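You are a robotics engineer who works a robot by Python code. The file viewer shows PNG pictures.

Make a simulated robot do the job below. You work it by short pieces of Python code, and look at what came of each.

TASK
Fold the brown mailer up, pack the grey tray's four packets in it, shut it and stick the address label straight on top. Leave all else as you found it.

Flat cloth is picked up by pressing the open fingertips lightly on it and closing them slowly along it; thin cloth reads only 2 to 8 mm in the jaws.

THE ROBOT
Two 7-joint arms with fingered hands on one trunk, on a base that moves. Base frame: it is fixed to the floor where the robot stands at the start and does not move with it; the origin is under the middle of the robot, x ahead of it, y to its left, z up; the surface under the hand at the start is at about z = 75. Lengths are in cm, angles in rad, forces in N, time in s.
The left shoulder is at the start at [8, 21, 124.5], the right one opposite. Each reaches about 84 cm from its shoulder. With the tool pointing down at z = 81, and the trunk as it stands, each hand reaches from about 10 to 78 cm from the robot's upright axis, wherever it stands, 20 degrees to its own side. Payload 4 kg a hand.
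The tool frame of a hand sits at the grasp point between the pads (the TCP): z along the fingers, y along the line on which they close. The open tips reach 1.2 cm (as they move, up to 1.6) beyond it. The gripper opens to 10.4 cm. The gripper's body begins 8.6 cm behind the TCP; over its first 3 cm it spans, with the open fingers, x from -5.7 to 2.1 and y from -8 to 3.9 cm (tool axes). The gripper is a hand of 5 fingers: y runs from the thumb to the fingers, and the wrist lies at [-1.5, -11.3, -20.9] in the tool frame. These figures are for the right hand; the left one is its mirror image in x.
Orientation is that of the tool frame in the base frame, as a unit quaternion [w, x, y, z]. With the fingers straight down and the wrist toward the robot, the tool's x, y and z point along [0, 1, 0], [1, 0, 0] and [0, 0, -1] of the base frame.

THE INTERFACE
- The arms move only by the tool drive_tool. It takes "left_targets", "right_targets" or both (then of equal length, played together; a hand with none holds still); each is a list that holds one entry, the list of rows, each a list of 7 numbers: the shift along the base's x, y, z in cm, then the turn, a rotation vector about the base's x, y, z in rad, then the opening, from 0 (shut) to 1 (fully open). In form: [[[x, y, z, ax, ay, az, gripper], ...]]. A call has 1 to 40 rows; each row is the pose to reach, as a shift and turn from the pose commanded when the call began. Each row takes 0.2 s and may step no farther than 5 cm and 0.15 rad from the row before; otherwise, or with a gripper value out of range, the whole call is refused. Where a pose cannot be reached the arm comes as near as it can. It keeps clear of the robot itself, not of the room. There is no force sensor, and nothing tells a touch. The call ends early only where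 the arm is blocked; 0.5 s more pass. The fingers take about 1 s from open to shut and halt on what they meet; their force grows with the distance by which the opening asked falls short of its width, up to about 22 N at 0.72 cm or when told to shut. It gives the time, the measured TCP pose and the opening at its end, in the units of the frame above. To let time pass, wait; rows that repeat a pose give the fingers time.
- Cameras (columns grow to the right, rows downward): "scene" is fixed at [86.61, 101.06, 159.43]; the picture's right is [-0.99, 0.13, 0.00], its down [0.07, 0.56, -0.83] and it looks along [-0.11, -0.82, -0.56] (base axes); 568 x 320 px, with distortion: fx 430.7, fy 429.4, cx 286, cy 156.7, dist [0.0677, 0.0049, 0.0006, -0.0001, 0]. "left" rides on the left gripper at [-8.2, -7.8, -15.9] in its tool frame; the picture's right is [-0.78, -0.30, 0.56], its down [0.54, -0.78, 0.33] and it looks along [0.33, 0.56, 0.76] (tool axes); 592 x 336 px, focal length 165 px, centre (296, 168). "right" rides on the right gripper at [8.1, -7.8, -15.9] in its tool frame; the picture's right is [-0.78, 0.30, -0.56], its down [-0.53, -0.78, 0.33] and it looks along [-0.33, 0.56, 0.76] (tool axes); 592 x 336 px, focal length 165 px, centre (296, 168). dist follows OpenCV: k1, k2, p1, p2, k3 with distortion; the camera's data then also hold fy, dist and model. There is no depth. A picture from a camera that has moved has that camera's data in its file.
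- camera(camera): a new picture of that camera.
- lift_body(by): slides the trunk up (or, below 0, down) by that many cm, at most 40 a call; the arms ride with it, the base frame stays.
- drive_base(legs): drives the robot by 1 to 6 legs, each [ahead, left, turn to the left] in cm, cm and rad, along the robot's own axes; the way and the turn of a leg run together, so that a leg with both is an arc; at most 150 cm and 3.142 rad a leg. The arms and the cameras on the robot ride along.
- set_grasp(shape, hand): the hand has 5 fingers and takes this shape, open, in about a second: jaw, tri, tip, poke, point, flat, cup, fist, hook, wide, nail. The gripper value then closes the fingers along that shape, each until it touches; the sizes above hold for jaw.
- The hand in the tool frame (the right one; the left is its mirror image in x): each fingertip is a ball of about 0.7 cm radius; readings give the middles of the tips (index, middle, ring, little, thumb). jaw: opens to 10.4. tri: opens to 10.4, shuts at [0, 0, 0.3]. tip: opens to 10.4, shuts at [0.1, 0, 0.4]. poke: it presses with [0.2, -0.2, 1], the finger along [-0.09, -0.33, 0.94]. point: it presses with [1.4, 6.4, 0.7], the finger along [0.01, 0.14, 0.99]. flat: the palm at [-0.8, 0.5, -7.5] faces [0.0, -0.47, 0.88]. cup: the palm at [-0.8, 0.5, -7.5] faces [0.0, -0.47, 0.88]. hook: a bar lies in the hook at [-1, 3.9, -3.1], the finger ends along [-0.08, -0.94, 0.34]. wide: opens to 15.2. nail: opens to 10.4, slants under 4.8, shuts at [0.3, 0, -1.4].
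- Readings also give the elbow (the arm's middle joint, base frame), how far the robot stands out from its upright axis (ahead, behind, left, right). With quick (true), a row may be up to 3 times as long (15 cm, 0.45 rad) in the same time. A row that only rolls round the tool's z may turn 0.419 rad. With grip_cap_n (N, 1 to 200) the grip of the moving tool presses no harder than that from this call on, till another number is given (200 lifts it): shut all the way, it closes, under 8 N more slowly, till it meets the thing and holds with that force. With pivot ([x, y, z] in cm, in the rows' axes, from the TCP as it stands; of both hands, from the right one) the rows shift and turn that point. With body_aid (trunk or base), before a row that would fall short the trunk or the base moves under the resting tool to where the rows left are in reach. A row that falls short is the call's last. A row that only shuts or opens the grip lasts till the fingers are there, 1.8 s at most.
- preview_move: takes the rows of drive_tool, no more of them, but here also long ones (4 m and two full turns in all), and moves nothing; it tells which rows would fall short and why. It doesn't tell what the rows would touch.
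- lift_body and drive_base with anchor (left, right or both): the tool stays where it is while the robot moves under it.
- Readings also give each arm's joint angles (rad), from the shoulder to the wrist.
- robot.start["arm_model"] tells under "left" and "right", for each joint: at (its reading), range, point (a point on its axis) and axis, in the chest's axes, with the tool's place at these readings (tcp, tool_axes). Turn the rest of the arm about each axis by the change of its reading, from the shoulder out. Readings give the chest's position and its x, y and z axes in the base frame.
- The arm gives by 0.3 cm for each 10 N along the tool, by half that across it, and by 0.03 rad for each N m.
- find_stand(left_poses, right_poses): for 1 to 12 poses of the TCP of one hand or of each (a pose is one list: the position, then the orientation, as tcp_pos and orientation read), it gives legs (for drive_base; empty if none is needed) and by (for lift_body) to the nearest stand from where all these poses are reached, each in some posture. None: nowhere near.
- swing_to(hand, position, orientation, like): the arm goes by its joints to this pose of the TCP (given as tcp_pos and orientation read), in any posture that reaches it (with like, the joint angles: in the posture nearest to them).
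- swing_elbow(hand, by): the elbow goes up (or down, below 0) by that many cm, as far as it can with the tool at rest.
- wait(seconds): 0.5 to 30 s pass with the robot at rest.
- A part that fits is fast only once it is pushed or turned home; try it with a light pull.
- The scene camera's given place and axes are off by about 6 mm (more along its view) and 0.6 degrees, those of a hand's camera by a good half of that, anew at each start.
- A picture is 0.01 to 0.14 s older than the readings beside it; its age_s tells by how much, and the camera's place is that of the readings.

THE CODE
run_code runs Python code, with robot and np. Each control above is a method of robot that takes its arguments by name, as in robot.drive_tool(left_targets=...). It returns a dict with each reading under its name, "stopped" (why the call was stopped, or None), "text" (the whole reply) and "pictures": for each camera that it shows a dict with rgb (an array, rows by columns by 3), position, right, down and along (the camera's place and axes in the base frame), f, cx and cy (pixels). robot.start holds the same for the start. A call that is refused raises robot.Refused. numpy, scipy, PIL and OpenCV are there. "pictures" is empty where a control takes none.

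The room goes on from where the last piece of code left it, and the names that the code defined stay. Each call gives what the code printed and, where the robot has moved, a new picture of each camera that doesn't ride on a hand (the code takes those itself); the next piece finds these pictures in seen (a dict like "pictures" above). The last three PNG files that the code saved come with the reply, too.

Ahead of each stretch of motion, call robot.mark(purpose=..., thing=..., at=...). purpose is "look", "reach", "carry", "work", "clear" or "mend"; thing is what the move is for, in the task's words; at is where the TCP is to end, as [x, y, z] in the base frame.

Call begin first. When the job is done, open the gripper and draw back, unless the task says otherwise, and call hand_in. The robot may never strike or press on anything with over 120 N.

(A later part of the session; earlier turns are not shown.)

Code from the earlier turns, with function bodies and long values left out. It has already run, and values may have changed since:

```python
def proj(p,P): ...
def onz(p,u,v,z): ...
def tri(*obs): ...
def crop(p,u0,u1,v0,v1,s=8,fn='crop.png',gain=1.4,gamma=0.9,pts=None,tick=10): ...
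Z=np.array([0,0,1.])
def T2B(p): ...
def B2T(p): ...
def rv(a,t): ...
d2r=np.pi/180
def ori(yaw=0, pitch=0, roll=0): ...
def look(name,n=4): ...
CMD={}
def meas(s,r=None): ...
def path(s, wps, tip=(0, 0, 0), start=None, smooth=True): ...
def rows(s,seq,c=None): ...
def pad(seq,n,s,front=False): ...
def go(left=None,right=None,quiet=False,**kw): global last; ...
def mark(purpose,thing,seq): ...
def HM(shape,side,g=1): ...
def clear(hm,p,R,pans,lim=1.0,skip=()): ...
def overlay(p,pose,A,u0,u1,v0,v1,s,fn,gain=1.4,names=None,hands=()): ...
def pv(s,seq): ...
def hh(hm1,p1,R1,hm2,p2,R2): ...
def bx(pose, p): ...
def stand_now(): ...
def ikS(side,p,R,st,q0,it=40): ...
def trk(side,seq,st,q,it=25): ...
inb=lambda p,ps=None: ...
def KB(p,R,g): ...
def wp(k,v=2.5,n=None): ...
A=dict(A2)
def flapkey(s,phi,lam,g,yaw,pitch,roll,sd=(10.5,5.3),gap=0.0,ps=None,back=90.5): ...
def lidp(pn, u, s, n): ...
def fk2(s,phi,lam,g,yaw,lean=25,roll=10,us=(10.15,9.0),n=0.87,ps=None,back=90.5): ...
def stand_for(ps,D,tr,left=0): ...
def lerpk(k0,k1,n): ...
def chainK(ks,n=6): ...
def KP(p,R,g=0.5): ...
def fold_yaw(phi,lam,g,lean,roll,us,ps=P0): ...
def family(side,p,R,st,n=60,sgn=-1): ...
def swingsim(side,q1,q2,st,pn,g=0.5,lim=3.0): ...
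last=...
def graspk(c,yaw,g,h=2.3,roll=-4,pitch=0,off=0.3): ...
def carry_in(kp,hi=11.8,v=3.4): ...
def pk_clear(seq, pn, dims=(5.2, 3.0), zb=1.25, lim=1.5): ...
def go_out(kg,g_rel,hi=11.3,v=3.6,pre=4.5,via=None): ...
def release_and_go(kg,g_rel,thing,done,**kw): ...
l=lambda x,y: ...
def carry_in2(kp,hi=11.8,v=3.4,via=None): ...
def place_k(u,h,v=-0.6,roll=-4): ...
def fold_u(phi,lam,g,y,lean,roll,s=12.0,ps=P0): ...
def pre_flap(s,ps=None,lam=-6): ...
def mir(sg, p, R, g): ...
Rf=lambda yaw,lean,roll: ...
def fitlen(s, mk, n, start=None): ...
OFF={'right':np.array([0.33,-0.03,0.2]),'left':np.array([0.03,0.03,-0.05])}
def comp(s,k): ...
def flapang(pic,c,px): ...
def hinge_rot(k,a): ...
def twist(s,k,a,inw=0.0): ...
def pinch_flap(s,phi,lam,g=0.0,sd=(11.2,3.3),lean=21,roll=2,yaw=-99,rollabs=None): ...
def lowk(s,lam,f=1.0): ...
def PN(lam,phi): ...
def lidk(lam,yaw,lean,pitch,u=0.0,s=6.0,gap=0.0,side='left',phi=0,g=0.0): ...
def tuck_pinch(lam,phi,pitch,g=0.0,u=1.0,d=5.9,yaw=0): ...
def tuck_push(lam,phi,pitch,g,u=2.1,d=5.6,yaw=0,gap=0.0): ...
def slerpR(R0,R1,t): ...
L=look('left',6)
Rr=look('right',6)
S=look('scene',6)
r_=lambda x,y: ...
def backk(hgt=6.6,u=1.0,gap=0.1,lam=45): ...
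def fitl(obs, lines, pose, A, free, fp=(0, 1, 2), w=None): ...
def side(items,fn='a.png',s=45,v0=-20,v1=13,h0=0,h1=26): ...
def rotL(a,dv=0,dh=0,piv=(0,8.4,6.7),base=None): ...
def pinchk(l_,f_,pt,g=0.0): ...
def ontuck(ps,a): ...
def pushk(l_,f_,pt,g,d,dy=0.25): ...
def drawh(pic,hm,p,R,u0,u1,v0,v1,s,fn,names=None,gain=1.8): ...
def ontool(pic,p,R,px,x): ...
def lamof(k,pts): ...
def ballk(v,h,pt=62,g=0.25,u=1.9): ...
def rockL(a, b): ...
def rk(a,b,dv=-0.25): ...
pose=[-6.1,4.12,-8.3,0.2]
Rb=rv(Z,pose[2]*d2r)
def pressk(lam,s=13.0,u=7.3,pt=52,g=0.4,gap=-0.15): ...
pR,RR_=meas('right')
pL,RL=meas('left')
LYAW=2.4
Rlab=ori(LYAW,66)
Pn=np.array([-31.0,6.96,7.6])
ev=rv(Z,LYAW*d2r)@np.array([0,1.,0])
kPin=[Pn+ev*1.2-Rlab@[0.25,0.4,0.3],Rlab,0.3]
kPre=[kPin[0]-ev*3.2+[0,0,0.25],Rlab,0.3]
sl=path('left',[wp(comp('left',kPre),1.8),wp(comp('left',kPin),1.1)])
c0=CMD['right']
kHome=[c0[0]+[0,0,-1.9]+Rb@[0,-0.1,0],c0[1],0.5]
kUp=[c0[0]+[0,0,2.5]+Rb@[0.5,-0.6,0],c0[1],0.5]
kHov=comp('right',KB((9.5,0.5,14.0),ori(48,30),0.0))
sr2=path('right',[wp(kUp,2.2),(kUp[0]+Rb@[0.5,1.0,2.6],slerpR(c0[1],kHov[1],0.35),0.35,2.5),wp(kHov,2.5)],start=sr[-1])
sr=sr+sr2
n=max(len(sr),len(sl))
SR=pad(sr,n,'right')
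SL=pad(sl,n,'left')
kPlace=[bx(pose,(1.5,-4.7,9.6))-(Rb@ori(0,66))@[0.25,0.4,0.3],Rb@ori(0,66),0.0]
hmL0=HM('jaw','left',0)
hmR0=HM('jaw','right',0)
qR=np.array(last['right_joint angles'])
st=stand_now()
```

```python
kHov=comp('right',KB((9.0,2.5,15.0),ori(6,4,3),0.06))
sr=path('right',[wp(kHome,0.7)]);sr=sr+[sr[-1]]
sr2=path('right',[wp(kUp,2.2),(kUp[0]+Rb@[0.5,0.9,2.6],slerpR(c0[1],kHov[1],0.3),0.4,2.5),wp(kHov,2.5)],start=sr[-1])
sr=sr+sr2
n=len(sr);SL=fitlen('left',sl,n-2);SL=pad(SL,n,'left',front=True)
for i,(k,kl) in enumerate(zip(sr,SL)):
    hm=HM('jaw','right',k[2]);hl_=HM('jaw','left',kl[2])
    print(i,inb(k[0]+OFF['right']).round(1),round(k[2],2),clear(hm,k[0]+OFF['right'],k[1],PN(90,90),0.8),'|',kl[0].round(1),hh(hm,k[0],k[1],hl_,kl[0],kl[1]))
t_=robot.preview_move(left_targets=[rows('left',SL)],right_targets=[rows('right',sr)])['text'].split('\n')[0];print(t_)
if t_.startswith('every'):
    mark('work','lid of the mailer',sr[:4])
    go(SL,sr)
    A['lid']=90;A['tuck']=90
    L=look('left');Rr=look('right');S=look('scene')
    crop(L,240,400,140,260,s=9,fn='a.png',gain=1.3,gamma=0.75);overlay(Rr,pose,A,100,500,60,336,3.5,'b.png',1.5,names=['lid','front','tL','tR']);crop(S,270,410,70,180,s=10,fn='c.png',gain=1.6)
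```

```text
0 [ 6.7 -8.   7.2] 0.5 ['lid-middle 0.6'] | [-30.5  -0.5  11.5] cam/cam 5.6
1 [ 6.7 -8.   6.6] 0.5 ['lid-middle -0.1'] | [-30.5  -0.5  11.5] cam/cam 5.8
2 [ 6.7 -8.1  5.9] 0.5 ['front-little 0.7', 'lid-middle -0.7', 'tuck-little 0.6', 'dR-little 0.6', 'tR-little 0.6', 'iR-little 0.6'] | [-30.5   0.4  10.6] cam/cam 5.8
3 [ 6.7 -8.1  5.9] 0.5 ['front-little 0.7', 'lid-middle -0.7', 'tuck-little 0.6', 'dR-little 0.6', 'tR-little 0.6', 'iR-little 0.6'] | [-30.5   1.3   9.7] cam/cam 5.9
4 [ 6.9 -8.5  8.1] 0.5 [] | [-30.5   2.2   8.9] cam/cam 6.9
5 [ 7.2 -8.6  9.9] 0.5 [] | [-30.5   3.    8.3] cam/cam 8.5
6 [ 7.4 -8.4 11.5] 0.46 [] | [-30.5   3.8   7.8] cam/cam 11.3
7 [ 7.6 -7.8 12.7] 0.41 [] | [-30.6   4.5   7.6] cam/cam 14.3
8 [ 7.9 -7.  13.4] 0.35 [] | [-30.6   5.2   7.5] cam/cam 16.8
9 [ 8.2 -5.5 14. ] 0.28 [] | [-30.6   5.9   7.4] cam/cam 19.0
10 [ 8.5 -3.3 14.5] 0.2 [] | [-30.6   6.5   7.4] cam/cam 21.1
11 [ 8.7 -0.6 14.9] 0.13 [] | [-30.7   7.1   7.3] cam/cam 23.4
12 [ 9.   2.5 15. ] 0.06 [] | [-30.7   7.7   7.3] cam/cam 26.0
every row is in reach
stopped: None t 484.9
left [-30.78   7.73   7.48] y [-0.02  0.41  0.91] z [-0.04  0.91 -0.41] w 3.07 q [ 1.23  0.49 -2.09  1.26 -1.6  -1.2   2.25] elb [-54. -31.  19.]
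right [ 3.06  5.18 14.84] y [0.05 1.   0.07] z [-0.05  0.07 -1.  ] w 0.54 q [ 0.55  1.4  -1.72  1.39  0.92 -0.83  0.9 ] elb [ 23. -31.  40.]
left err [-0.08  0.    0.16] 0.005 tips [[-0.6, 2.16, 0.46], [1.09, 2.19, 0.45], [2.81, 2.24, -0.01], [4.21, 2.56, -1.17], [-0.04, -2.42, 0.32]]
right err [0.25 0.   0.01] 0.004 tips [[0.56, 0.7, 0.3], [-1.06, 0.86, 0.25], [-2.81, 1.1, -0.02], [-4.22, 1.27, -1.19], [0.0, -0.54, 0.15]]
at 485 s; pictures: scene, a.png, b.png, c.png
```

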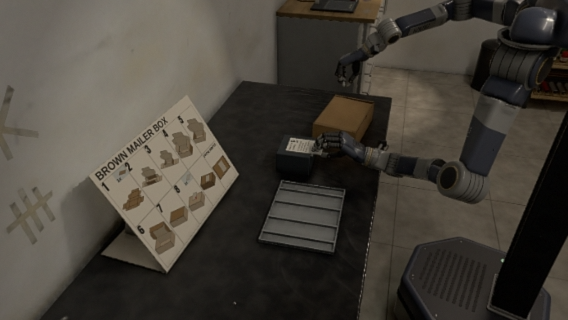

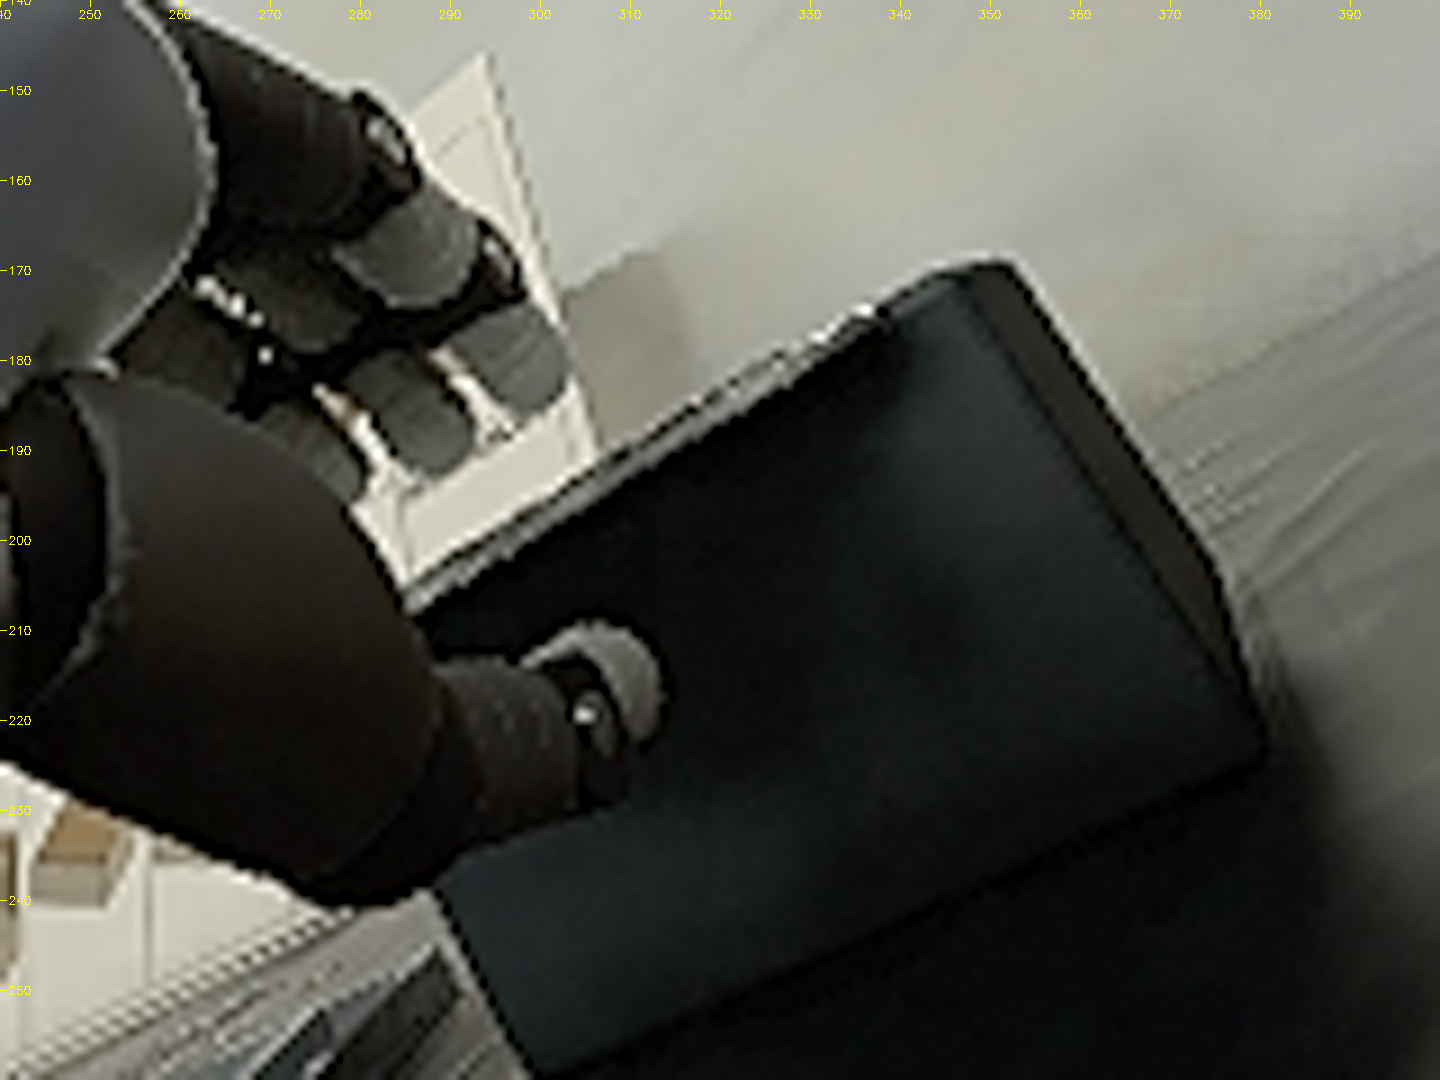

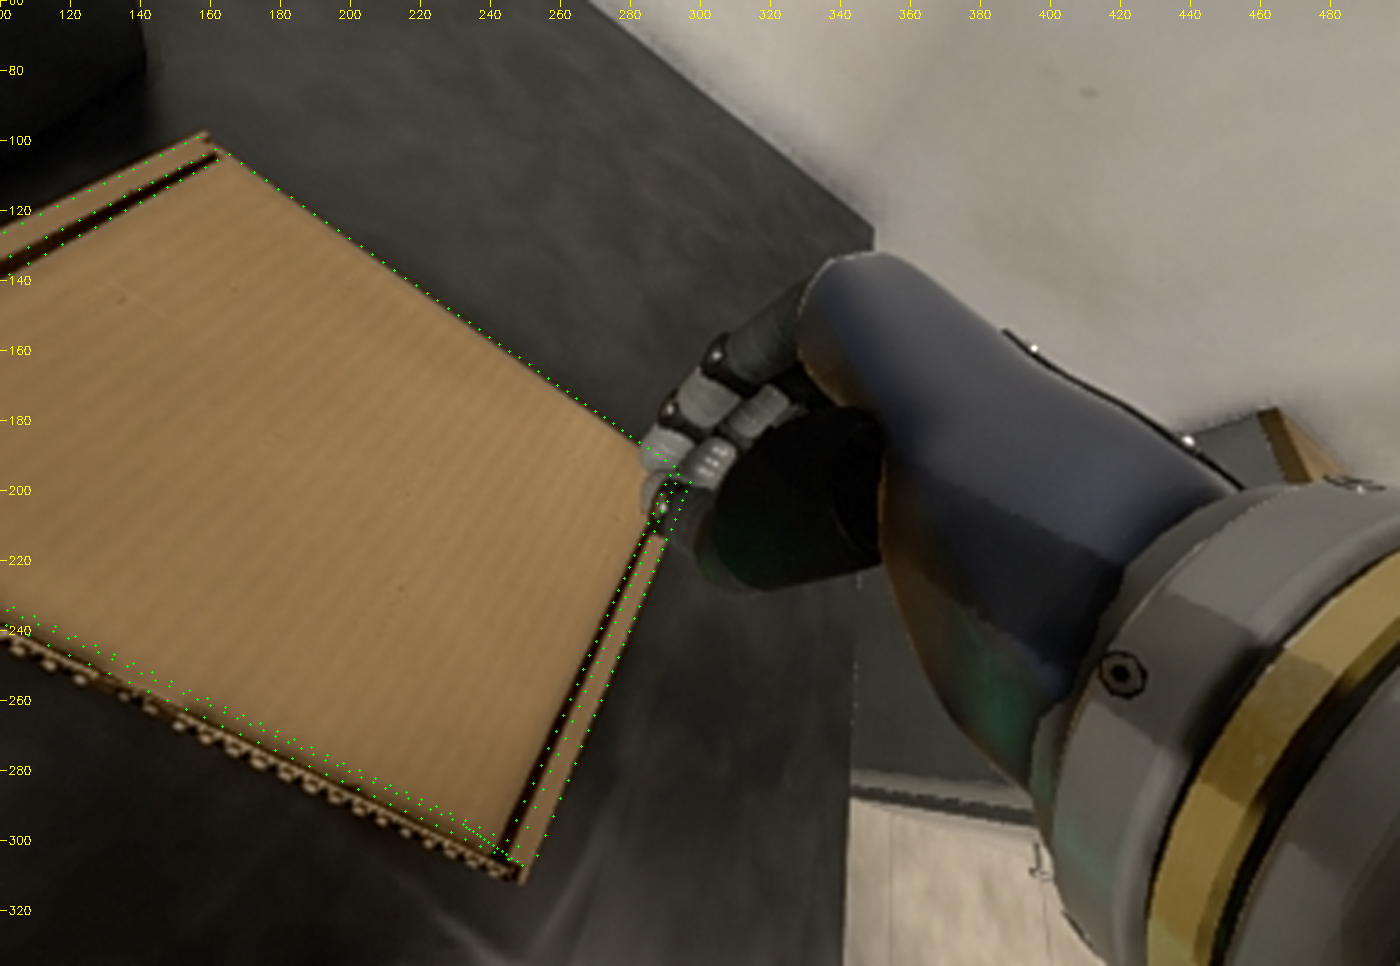

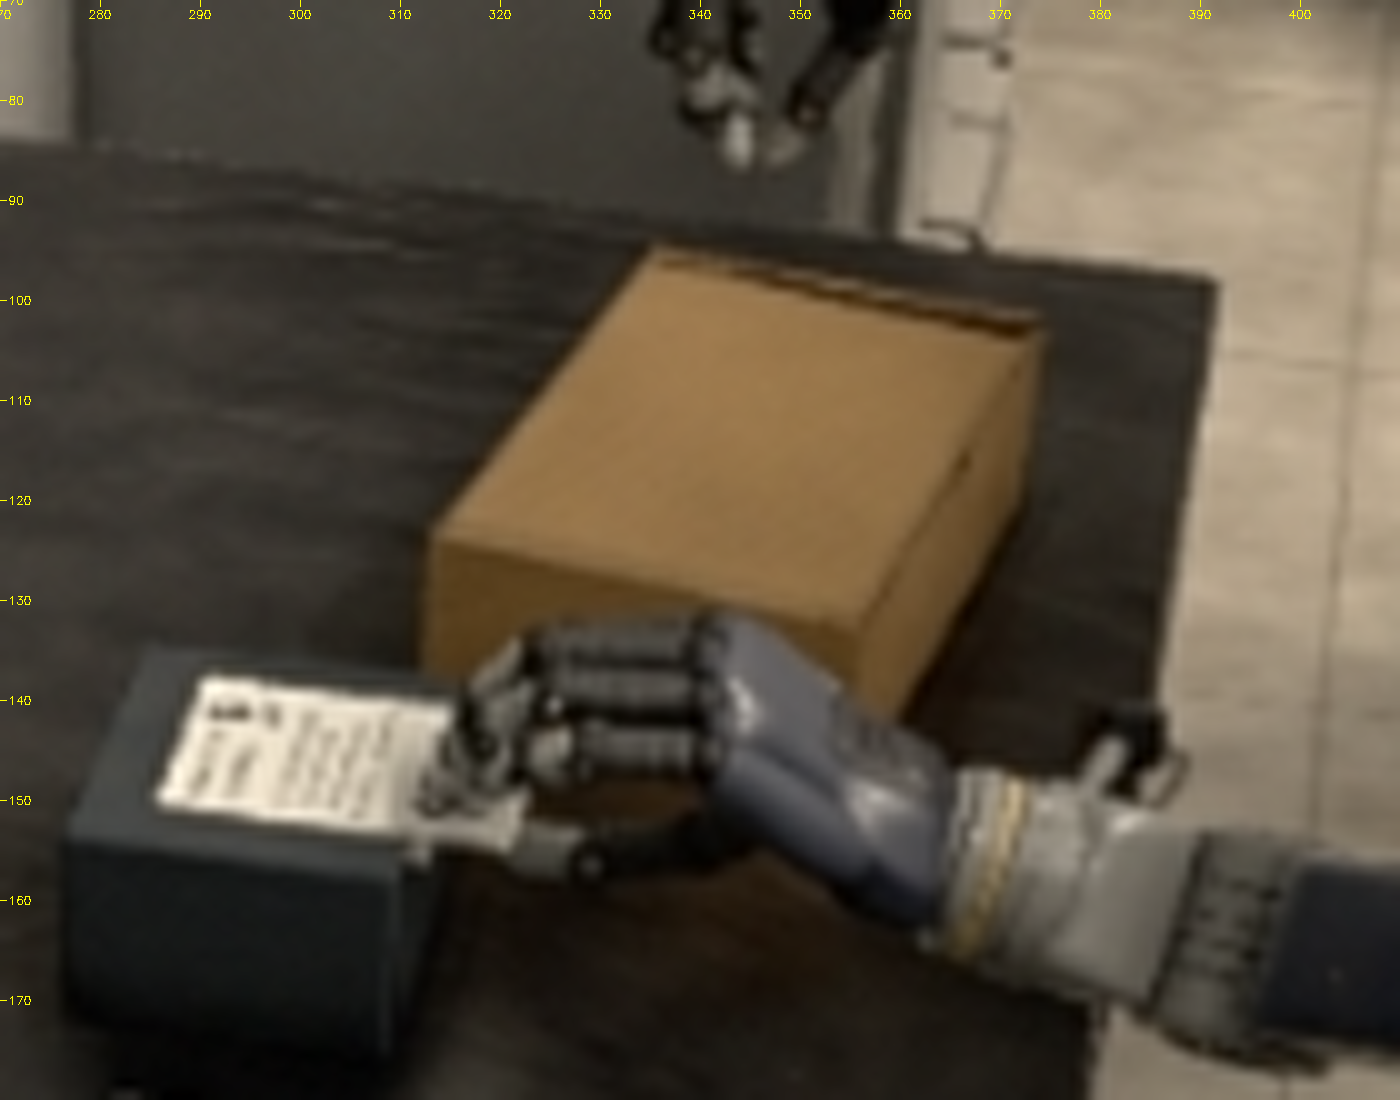

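```python
pL,RL=meas('left')
pts=[T2B(pL+RL@np.array(t)) for t in ([0.25,0.4,0.3],[0,0,0.3])]
print([proj(L,x).round(1) for x in pts],(pL+RL@[0.25,0.4,0.3]).round(2))
crop(L,270,350,160,240,s=14,fn='a.png',gain=1.2,gamma=0.7,pts=pts+[T2B(np.array(x)) for x in((-27.07,7.12,7.6),(-27.54,18.98,7.7),(-34.9,6.8,7.6))])
crop(Rr,0,320,40,336,s=4,fn='b.png',gain=1.4)
crop(L,380,592,0,300,s=4,fn='c.png',gain=1.5)
```

```text
[array([299.7, 196.1]), array([302.4, 198.1])] [-31.04   8.16   7.72]
at 485 s; pictures: a.png, b.png, c.png
```

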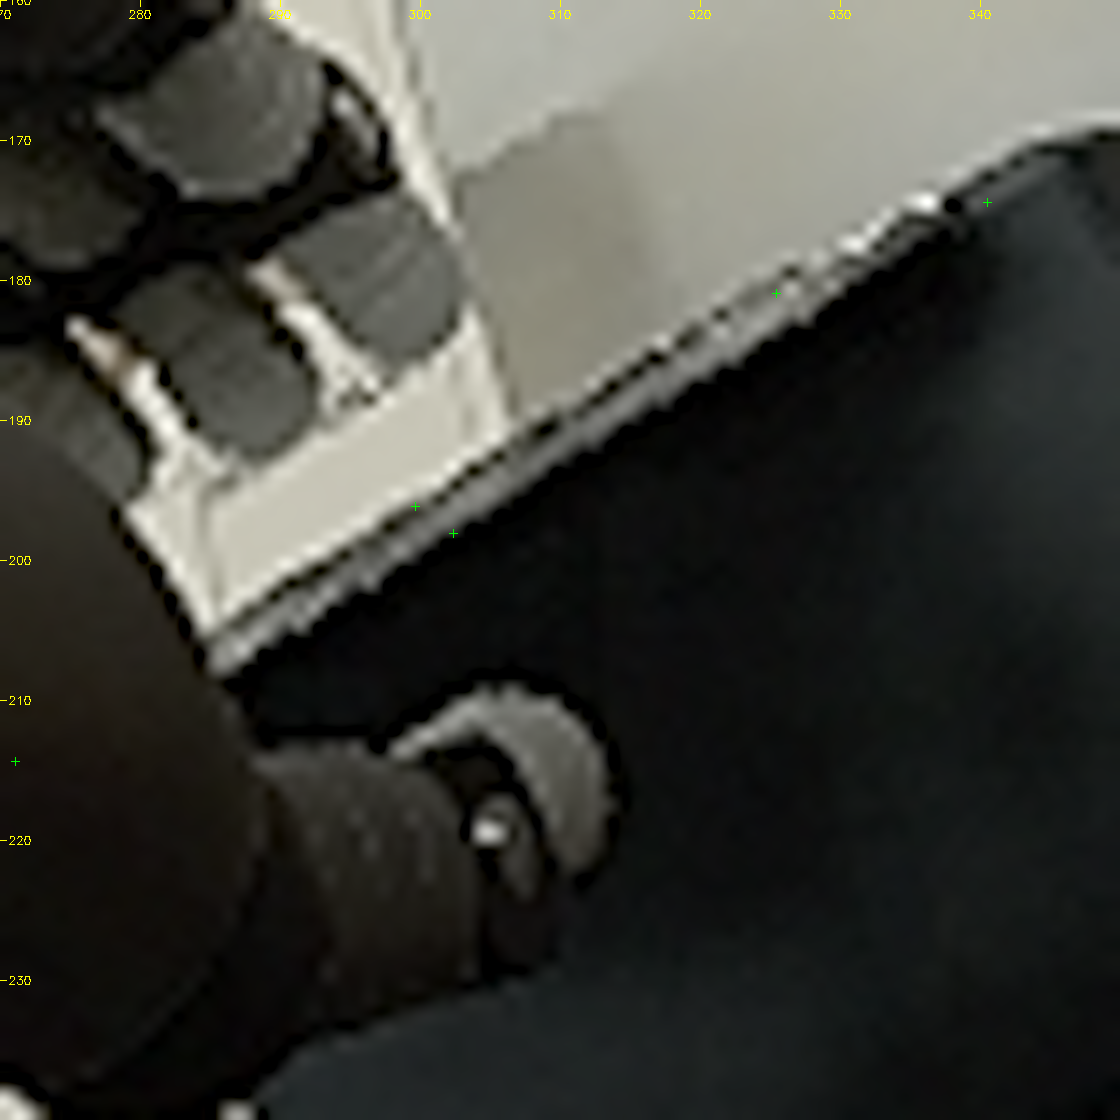

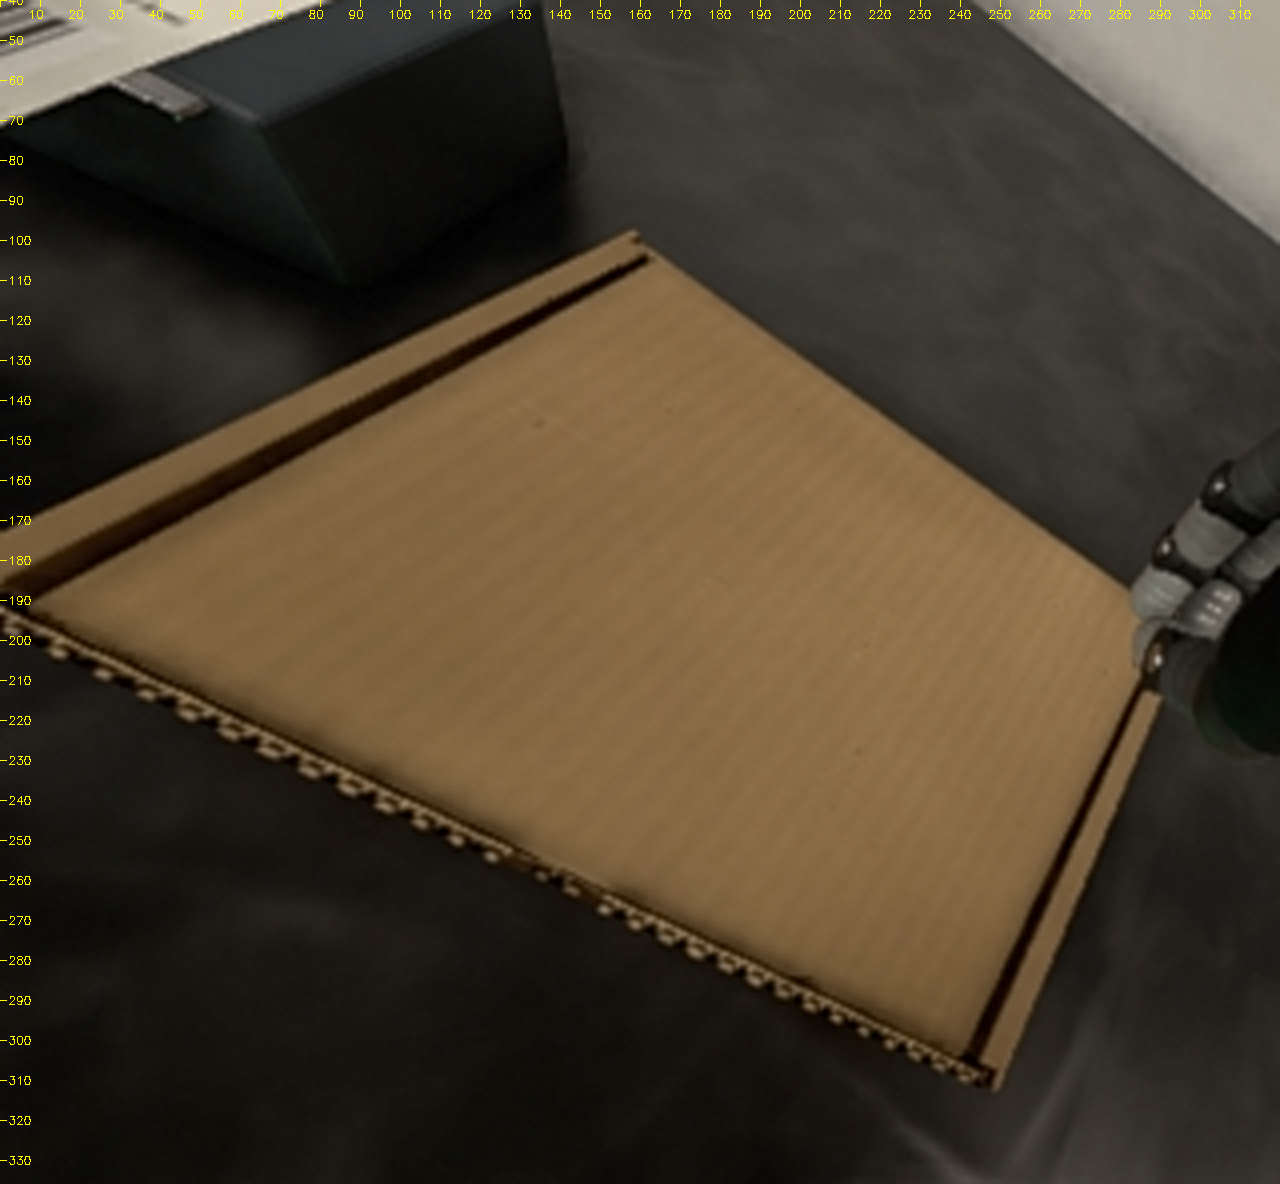

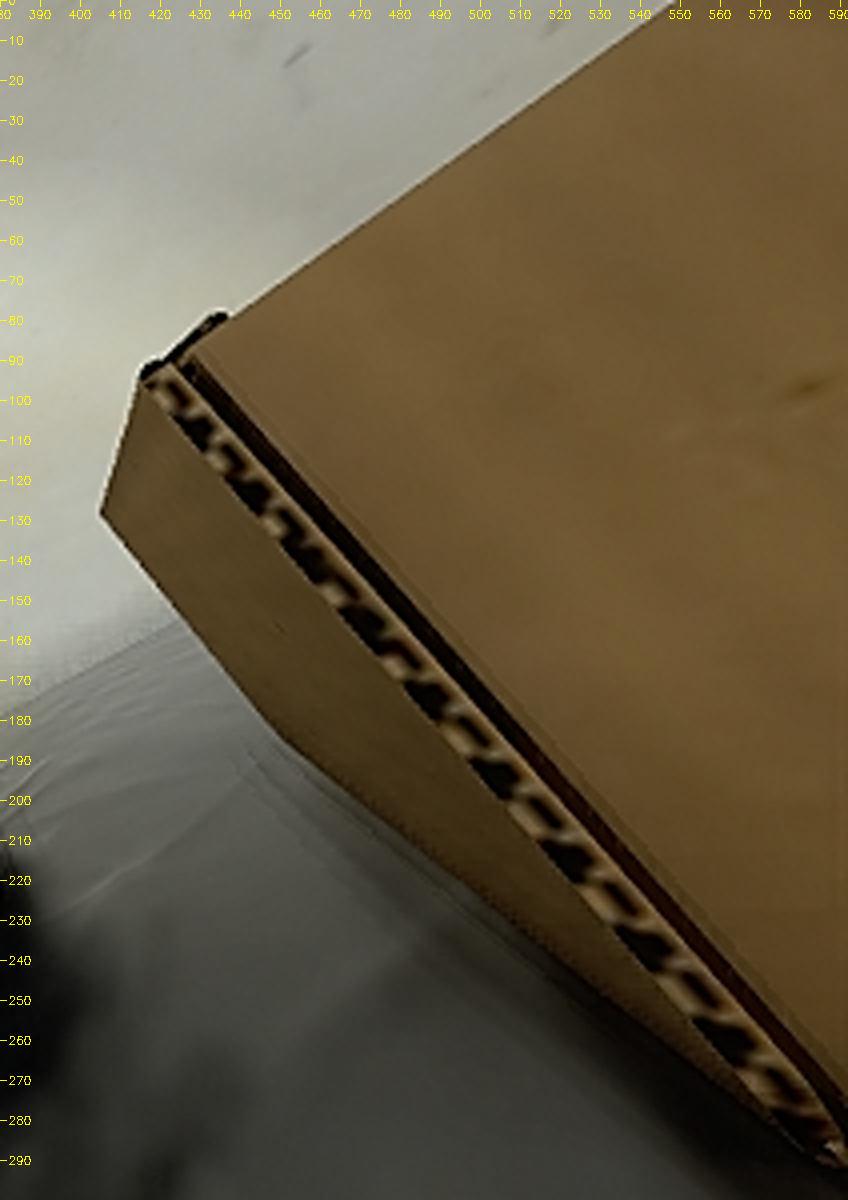

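```python
sl=[[CMD['left'][0],CMD['left'][1],0.0]]
mark('reach','address label',sl)
go(sl,None,grip_cap_n=12)
L=look('left');Rr=look('right');S=look('scene')
crop(L,240,400,140,260,s=9,fn='a.png',gain=1.3,gamma=0.75);crop(Rr,0,160,0,120,s=8,fn='b.png',gain=1.2);crop(S,270,350,120,180,s=16,fn='c.png',gain=1.3)
```

```text
stopped: None t 486.8
left [-30.73   7.65   7.46] y [-0.02  0.41  0.91] z [-0.04  0.91 -0.41] w 0.2 q [ 1.22  0.49 -2.09  1.26 -1.6  -1.2   2.25] elb [-54. -31.  19.]
right [ 3.07  5.18 14.83] y [0.05 1.   0.07] z [-0.05  0.07 -1.  ] w 0.42 q [ 0.55  1.4  -1.72  1.39  0.92 -0.83  0.9 ] elb [ 23. -31.  40.]
left err [-0.03 -0.08  0.14] 0.003 tips [[-0.68, 0.8, 0.44], [1.07, 0.85, 0.34], [2.77, 0.68, 0.11], [4.2, 0.69, -1.21], [0.04, -0.56, 0.21]]
right err [ 0.26  0.01 -0.  ] 0.004 tips [[0.63, 0.92, 0.49], [-1.14, 0.98, 0.4], [-2.81, 1.1, -0.02], [-4.22, 1.27, -1.19], [0.01, -1.12, 0.29]]
at 487 s; pictures: scene, a.png, b.png, c.png
```

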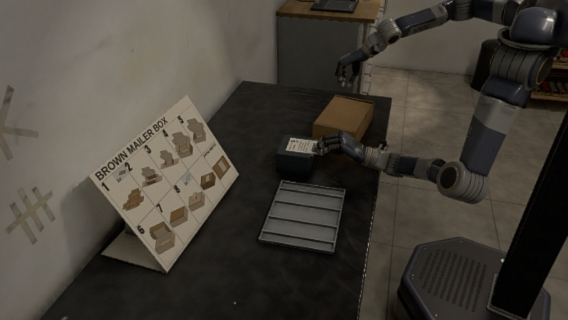

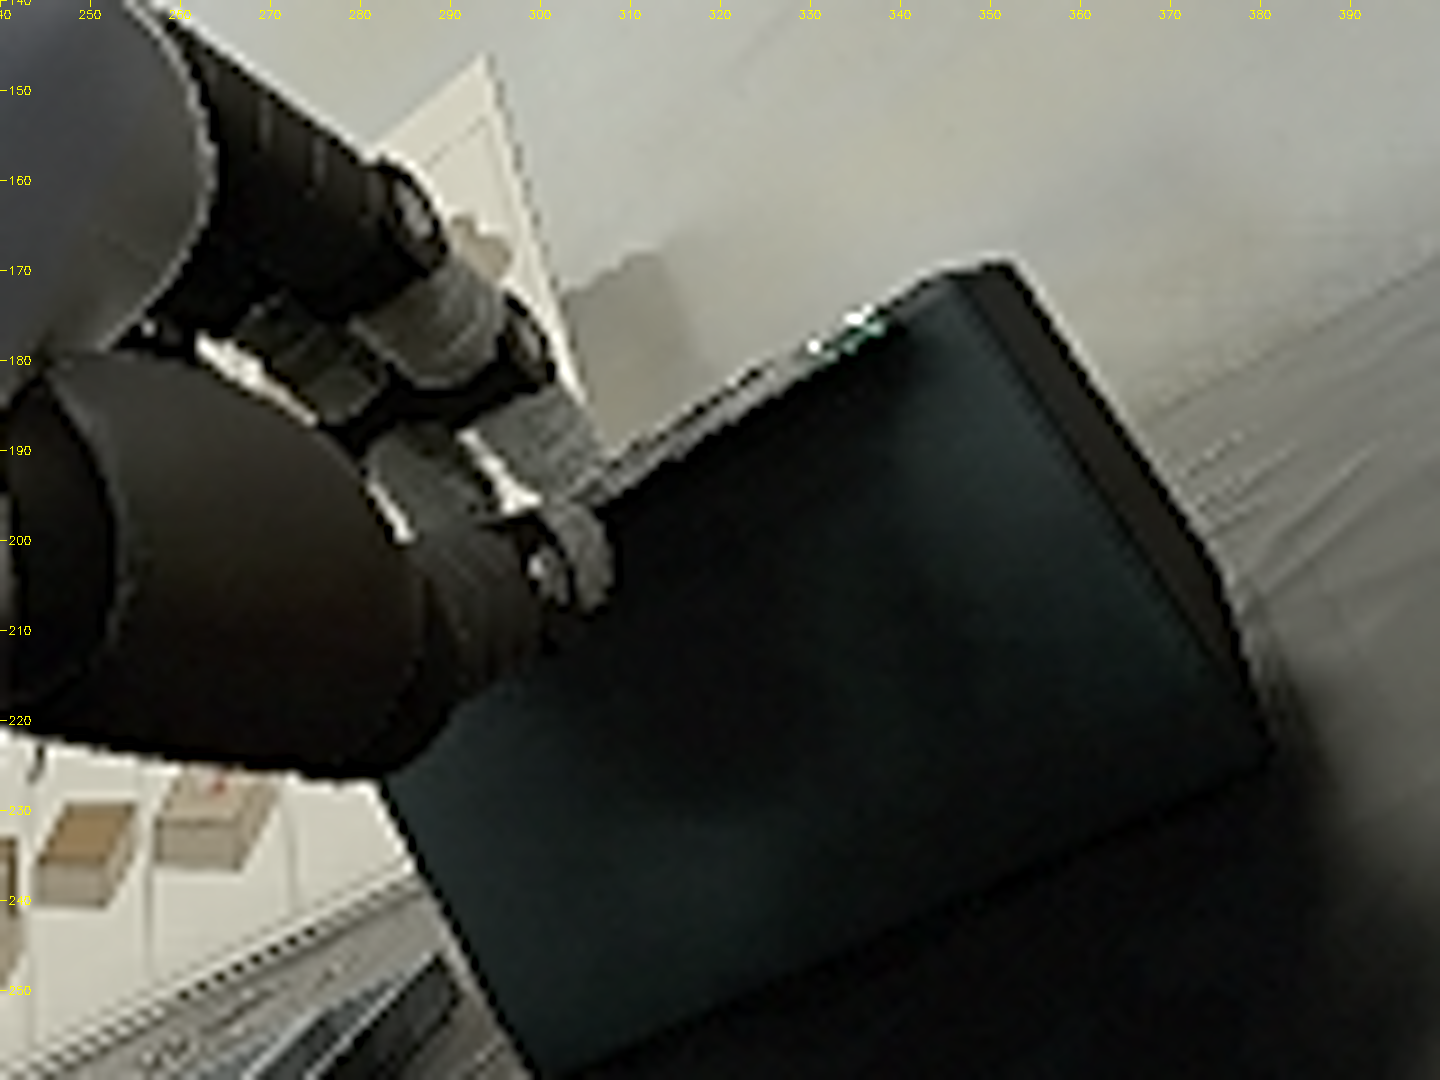

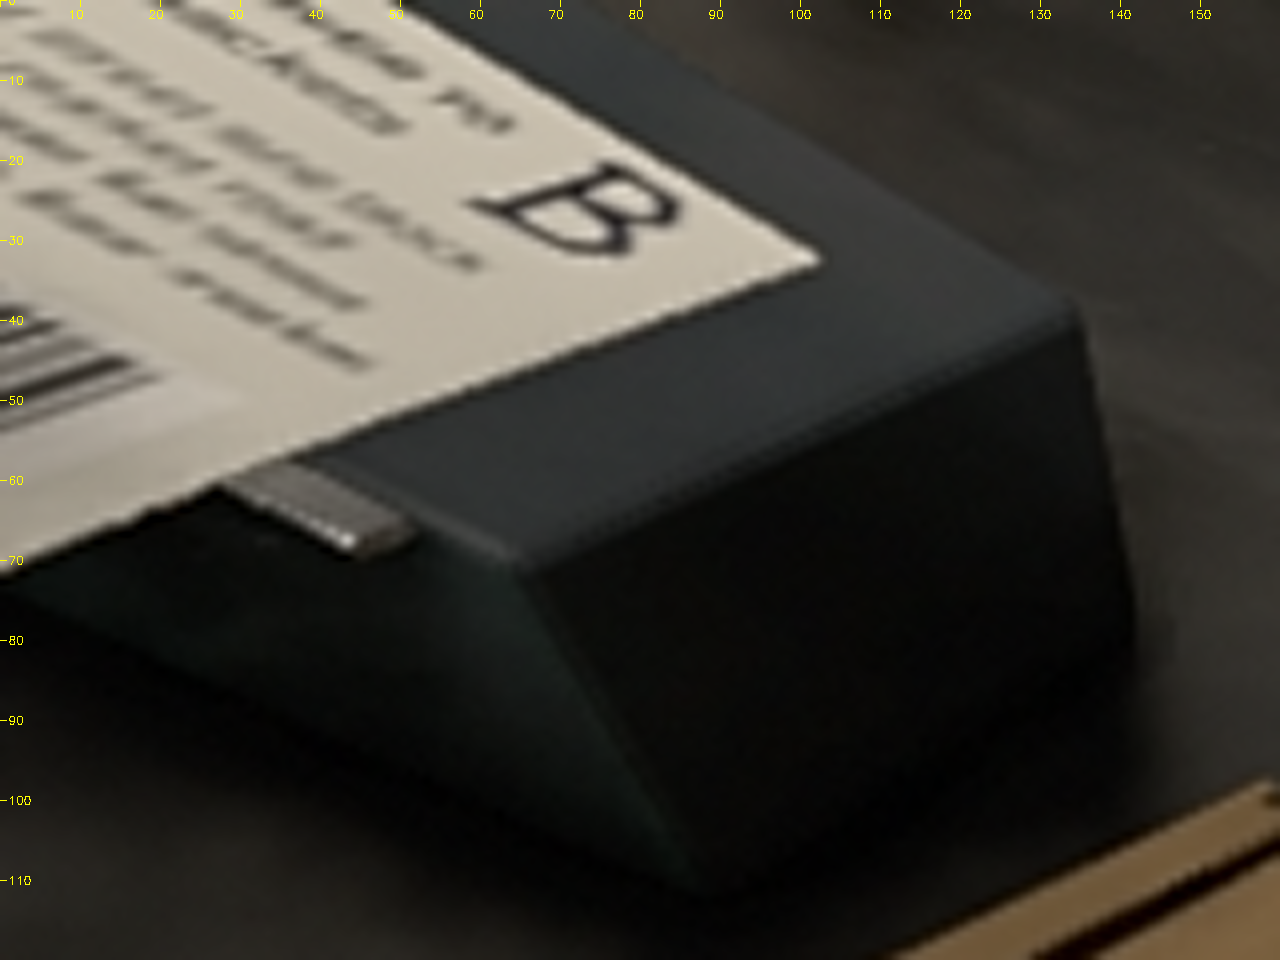

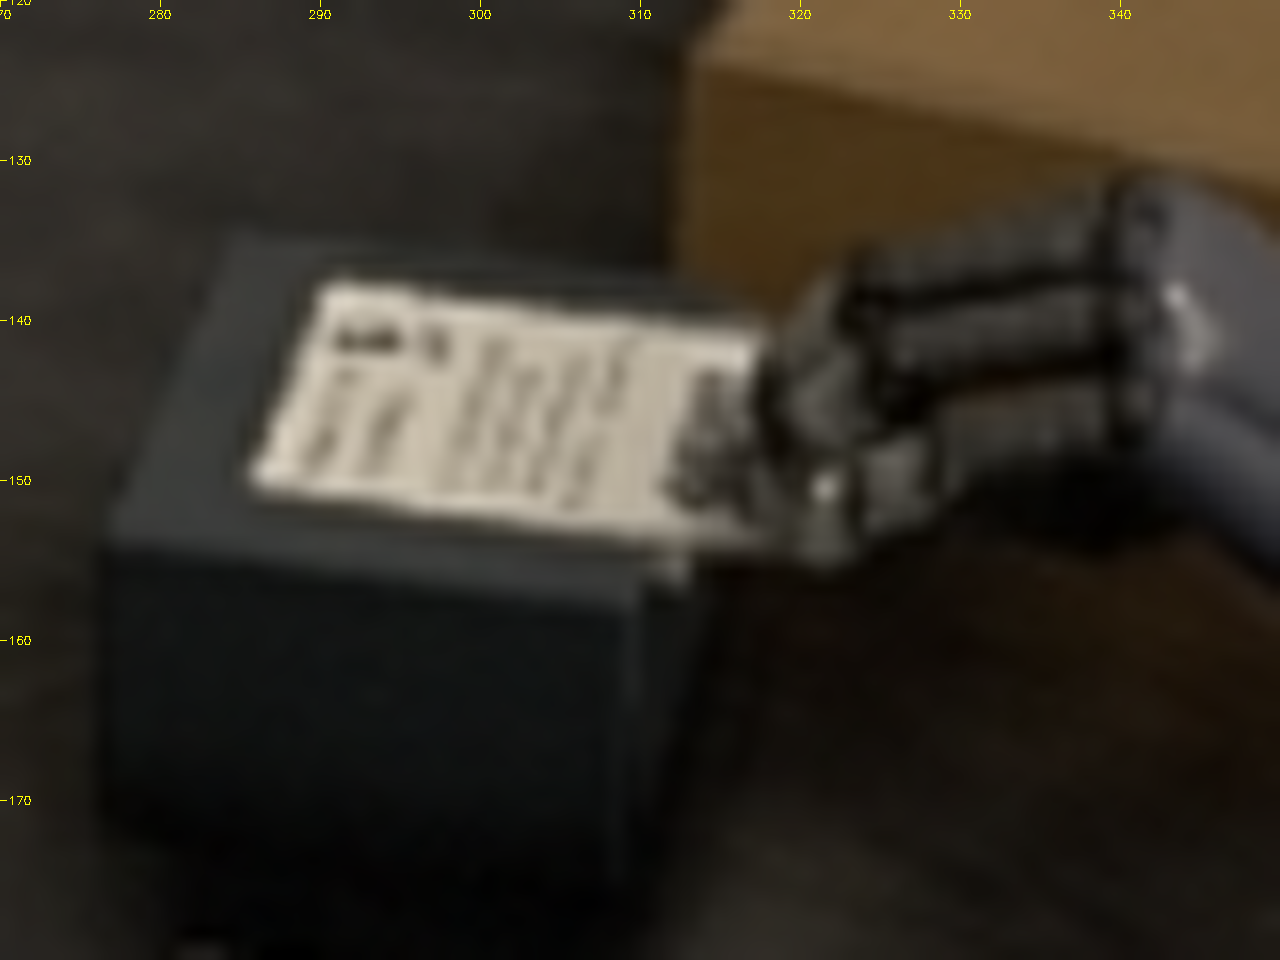

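```python
c=CMD['left']
sl=path('left',[(c[0]+[0,0,1.5]+ev*0.05,None,0.0,0.8),(c[0]+[0,0,5.5]-ev*0.4,None,0.0,1.2)])
print(len(sl),pv('left',sl))
mark('carry','address label',sl)
go(sl,None)
L=look('left');Rr=look('right');S=look('scene')
crop(L,240,400,140,280,s=8,fn='a.png',gain=1.3,gamma=0.75);crop(Rr,0,200,0,140,s=6,fn='b.png',gain=1.2);crop(S,270,350,110,180,s=16,fn='c.png',gain=1.3)
```

```text
6 every row is in reach
stopped: None t 488.5
left [-30.73   7.33  12.84] y [-0.02  0.41  0.91] z [-0.04  0.91 -0.41] w 0.21 q [ 1.32  0.55 -2.13  1.49 -1.52 -1.16  2.09] elb [-56. -32.  20.]
right [ 3.06  5.18 14.84] y [0.05 1.   0.07] z [-0.05  0.07 -1.  ] w 0.42 q [ 0.55  1.4  -1.72  1.39  0.92 -0.83  0.9 ] elb [ 23. -31.  40.]
left err [-0.05 -0.    0.02] 0.003 tips [[-0.68, 0.64, 0.25], [1.1, 0.82, 0.32], [2.8, 0.44, -0.19], [4.2, 0.69, -1.21], [0.02, -0.27, 0.03]]
right err [0.25 0.   0.01] 0.004 tips [[0.63, 0.92, 0.49], [-1.14, 0.98, 0.4], [-2.81, 1.1, -0.02], [-4.22, 1.27, -1.19], [0.01, -1.12, 0.29]]
at 489 s; pictures: scene, a.png, b.png, c.png
```

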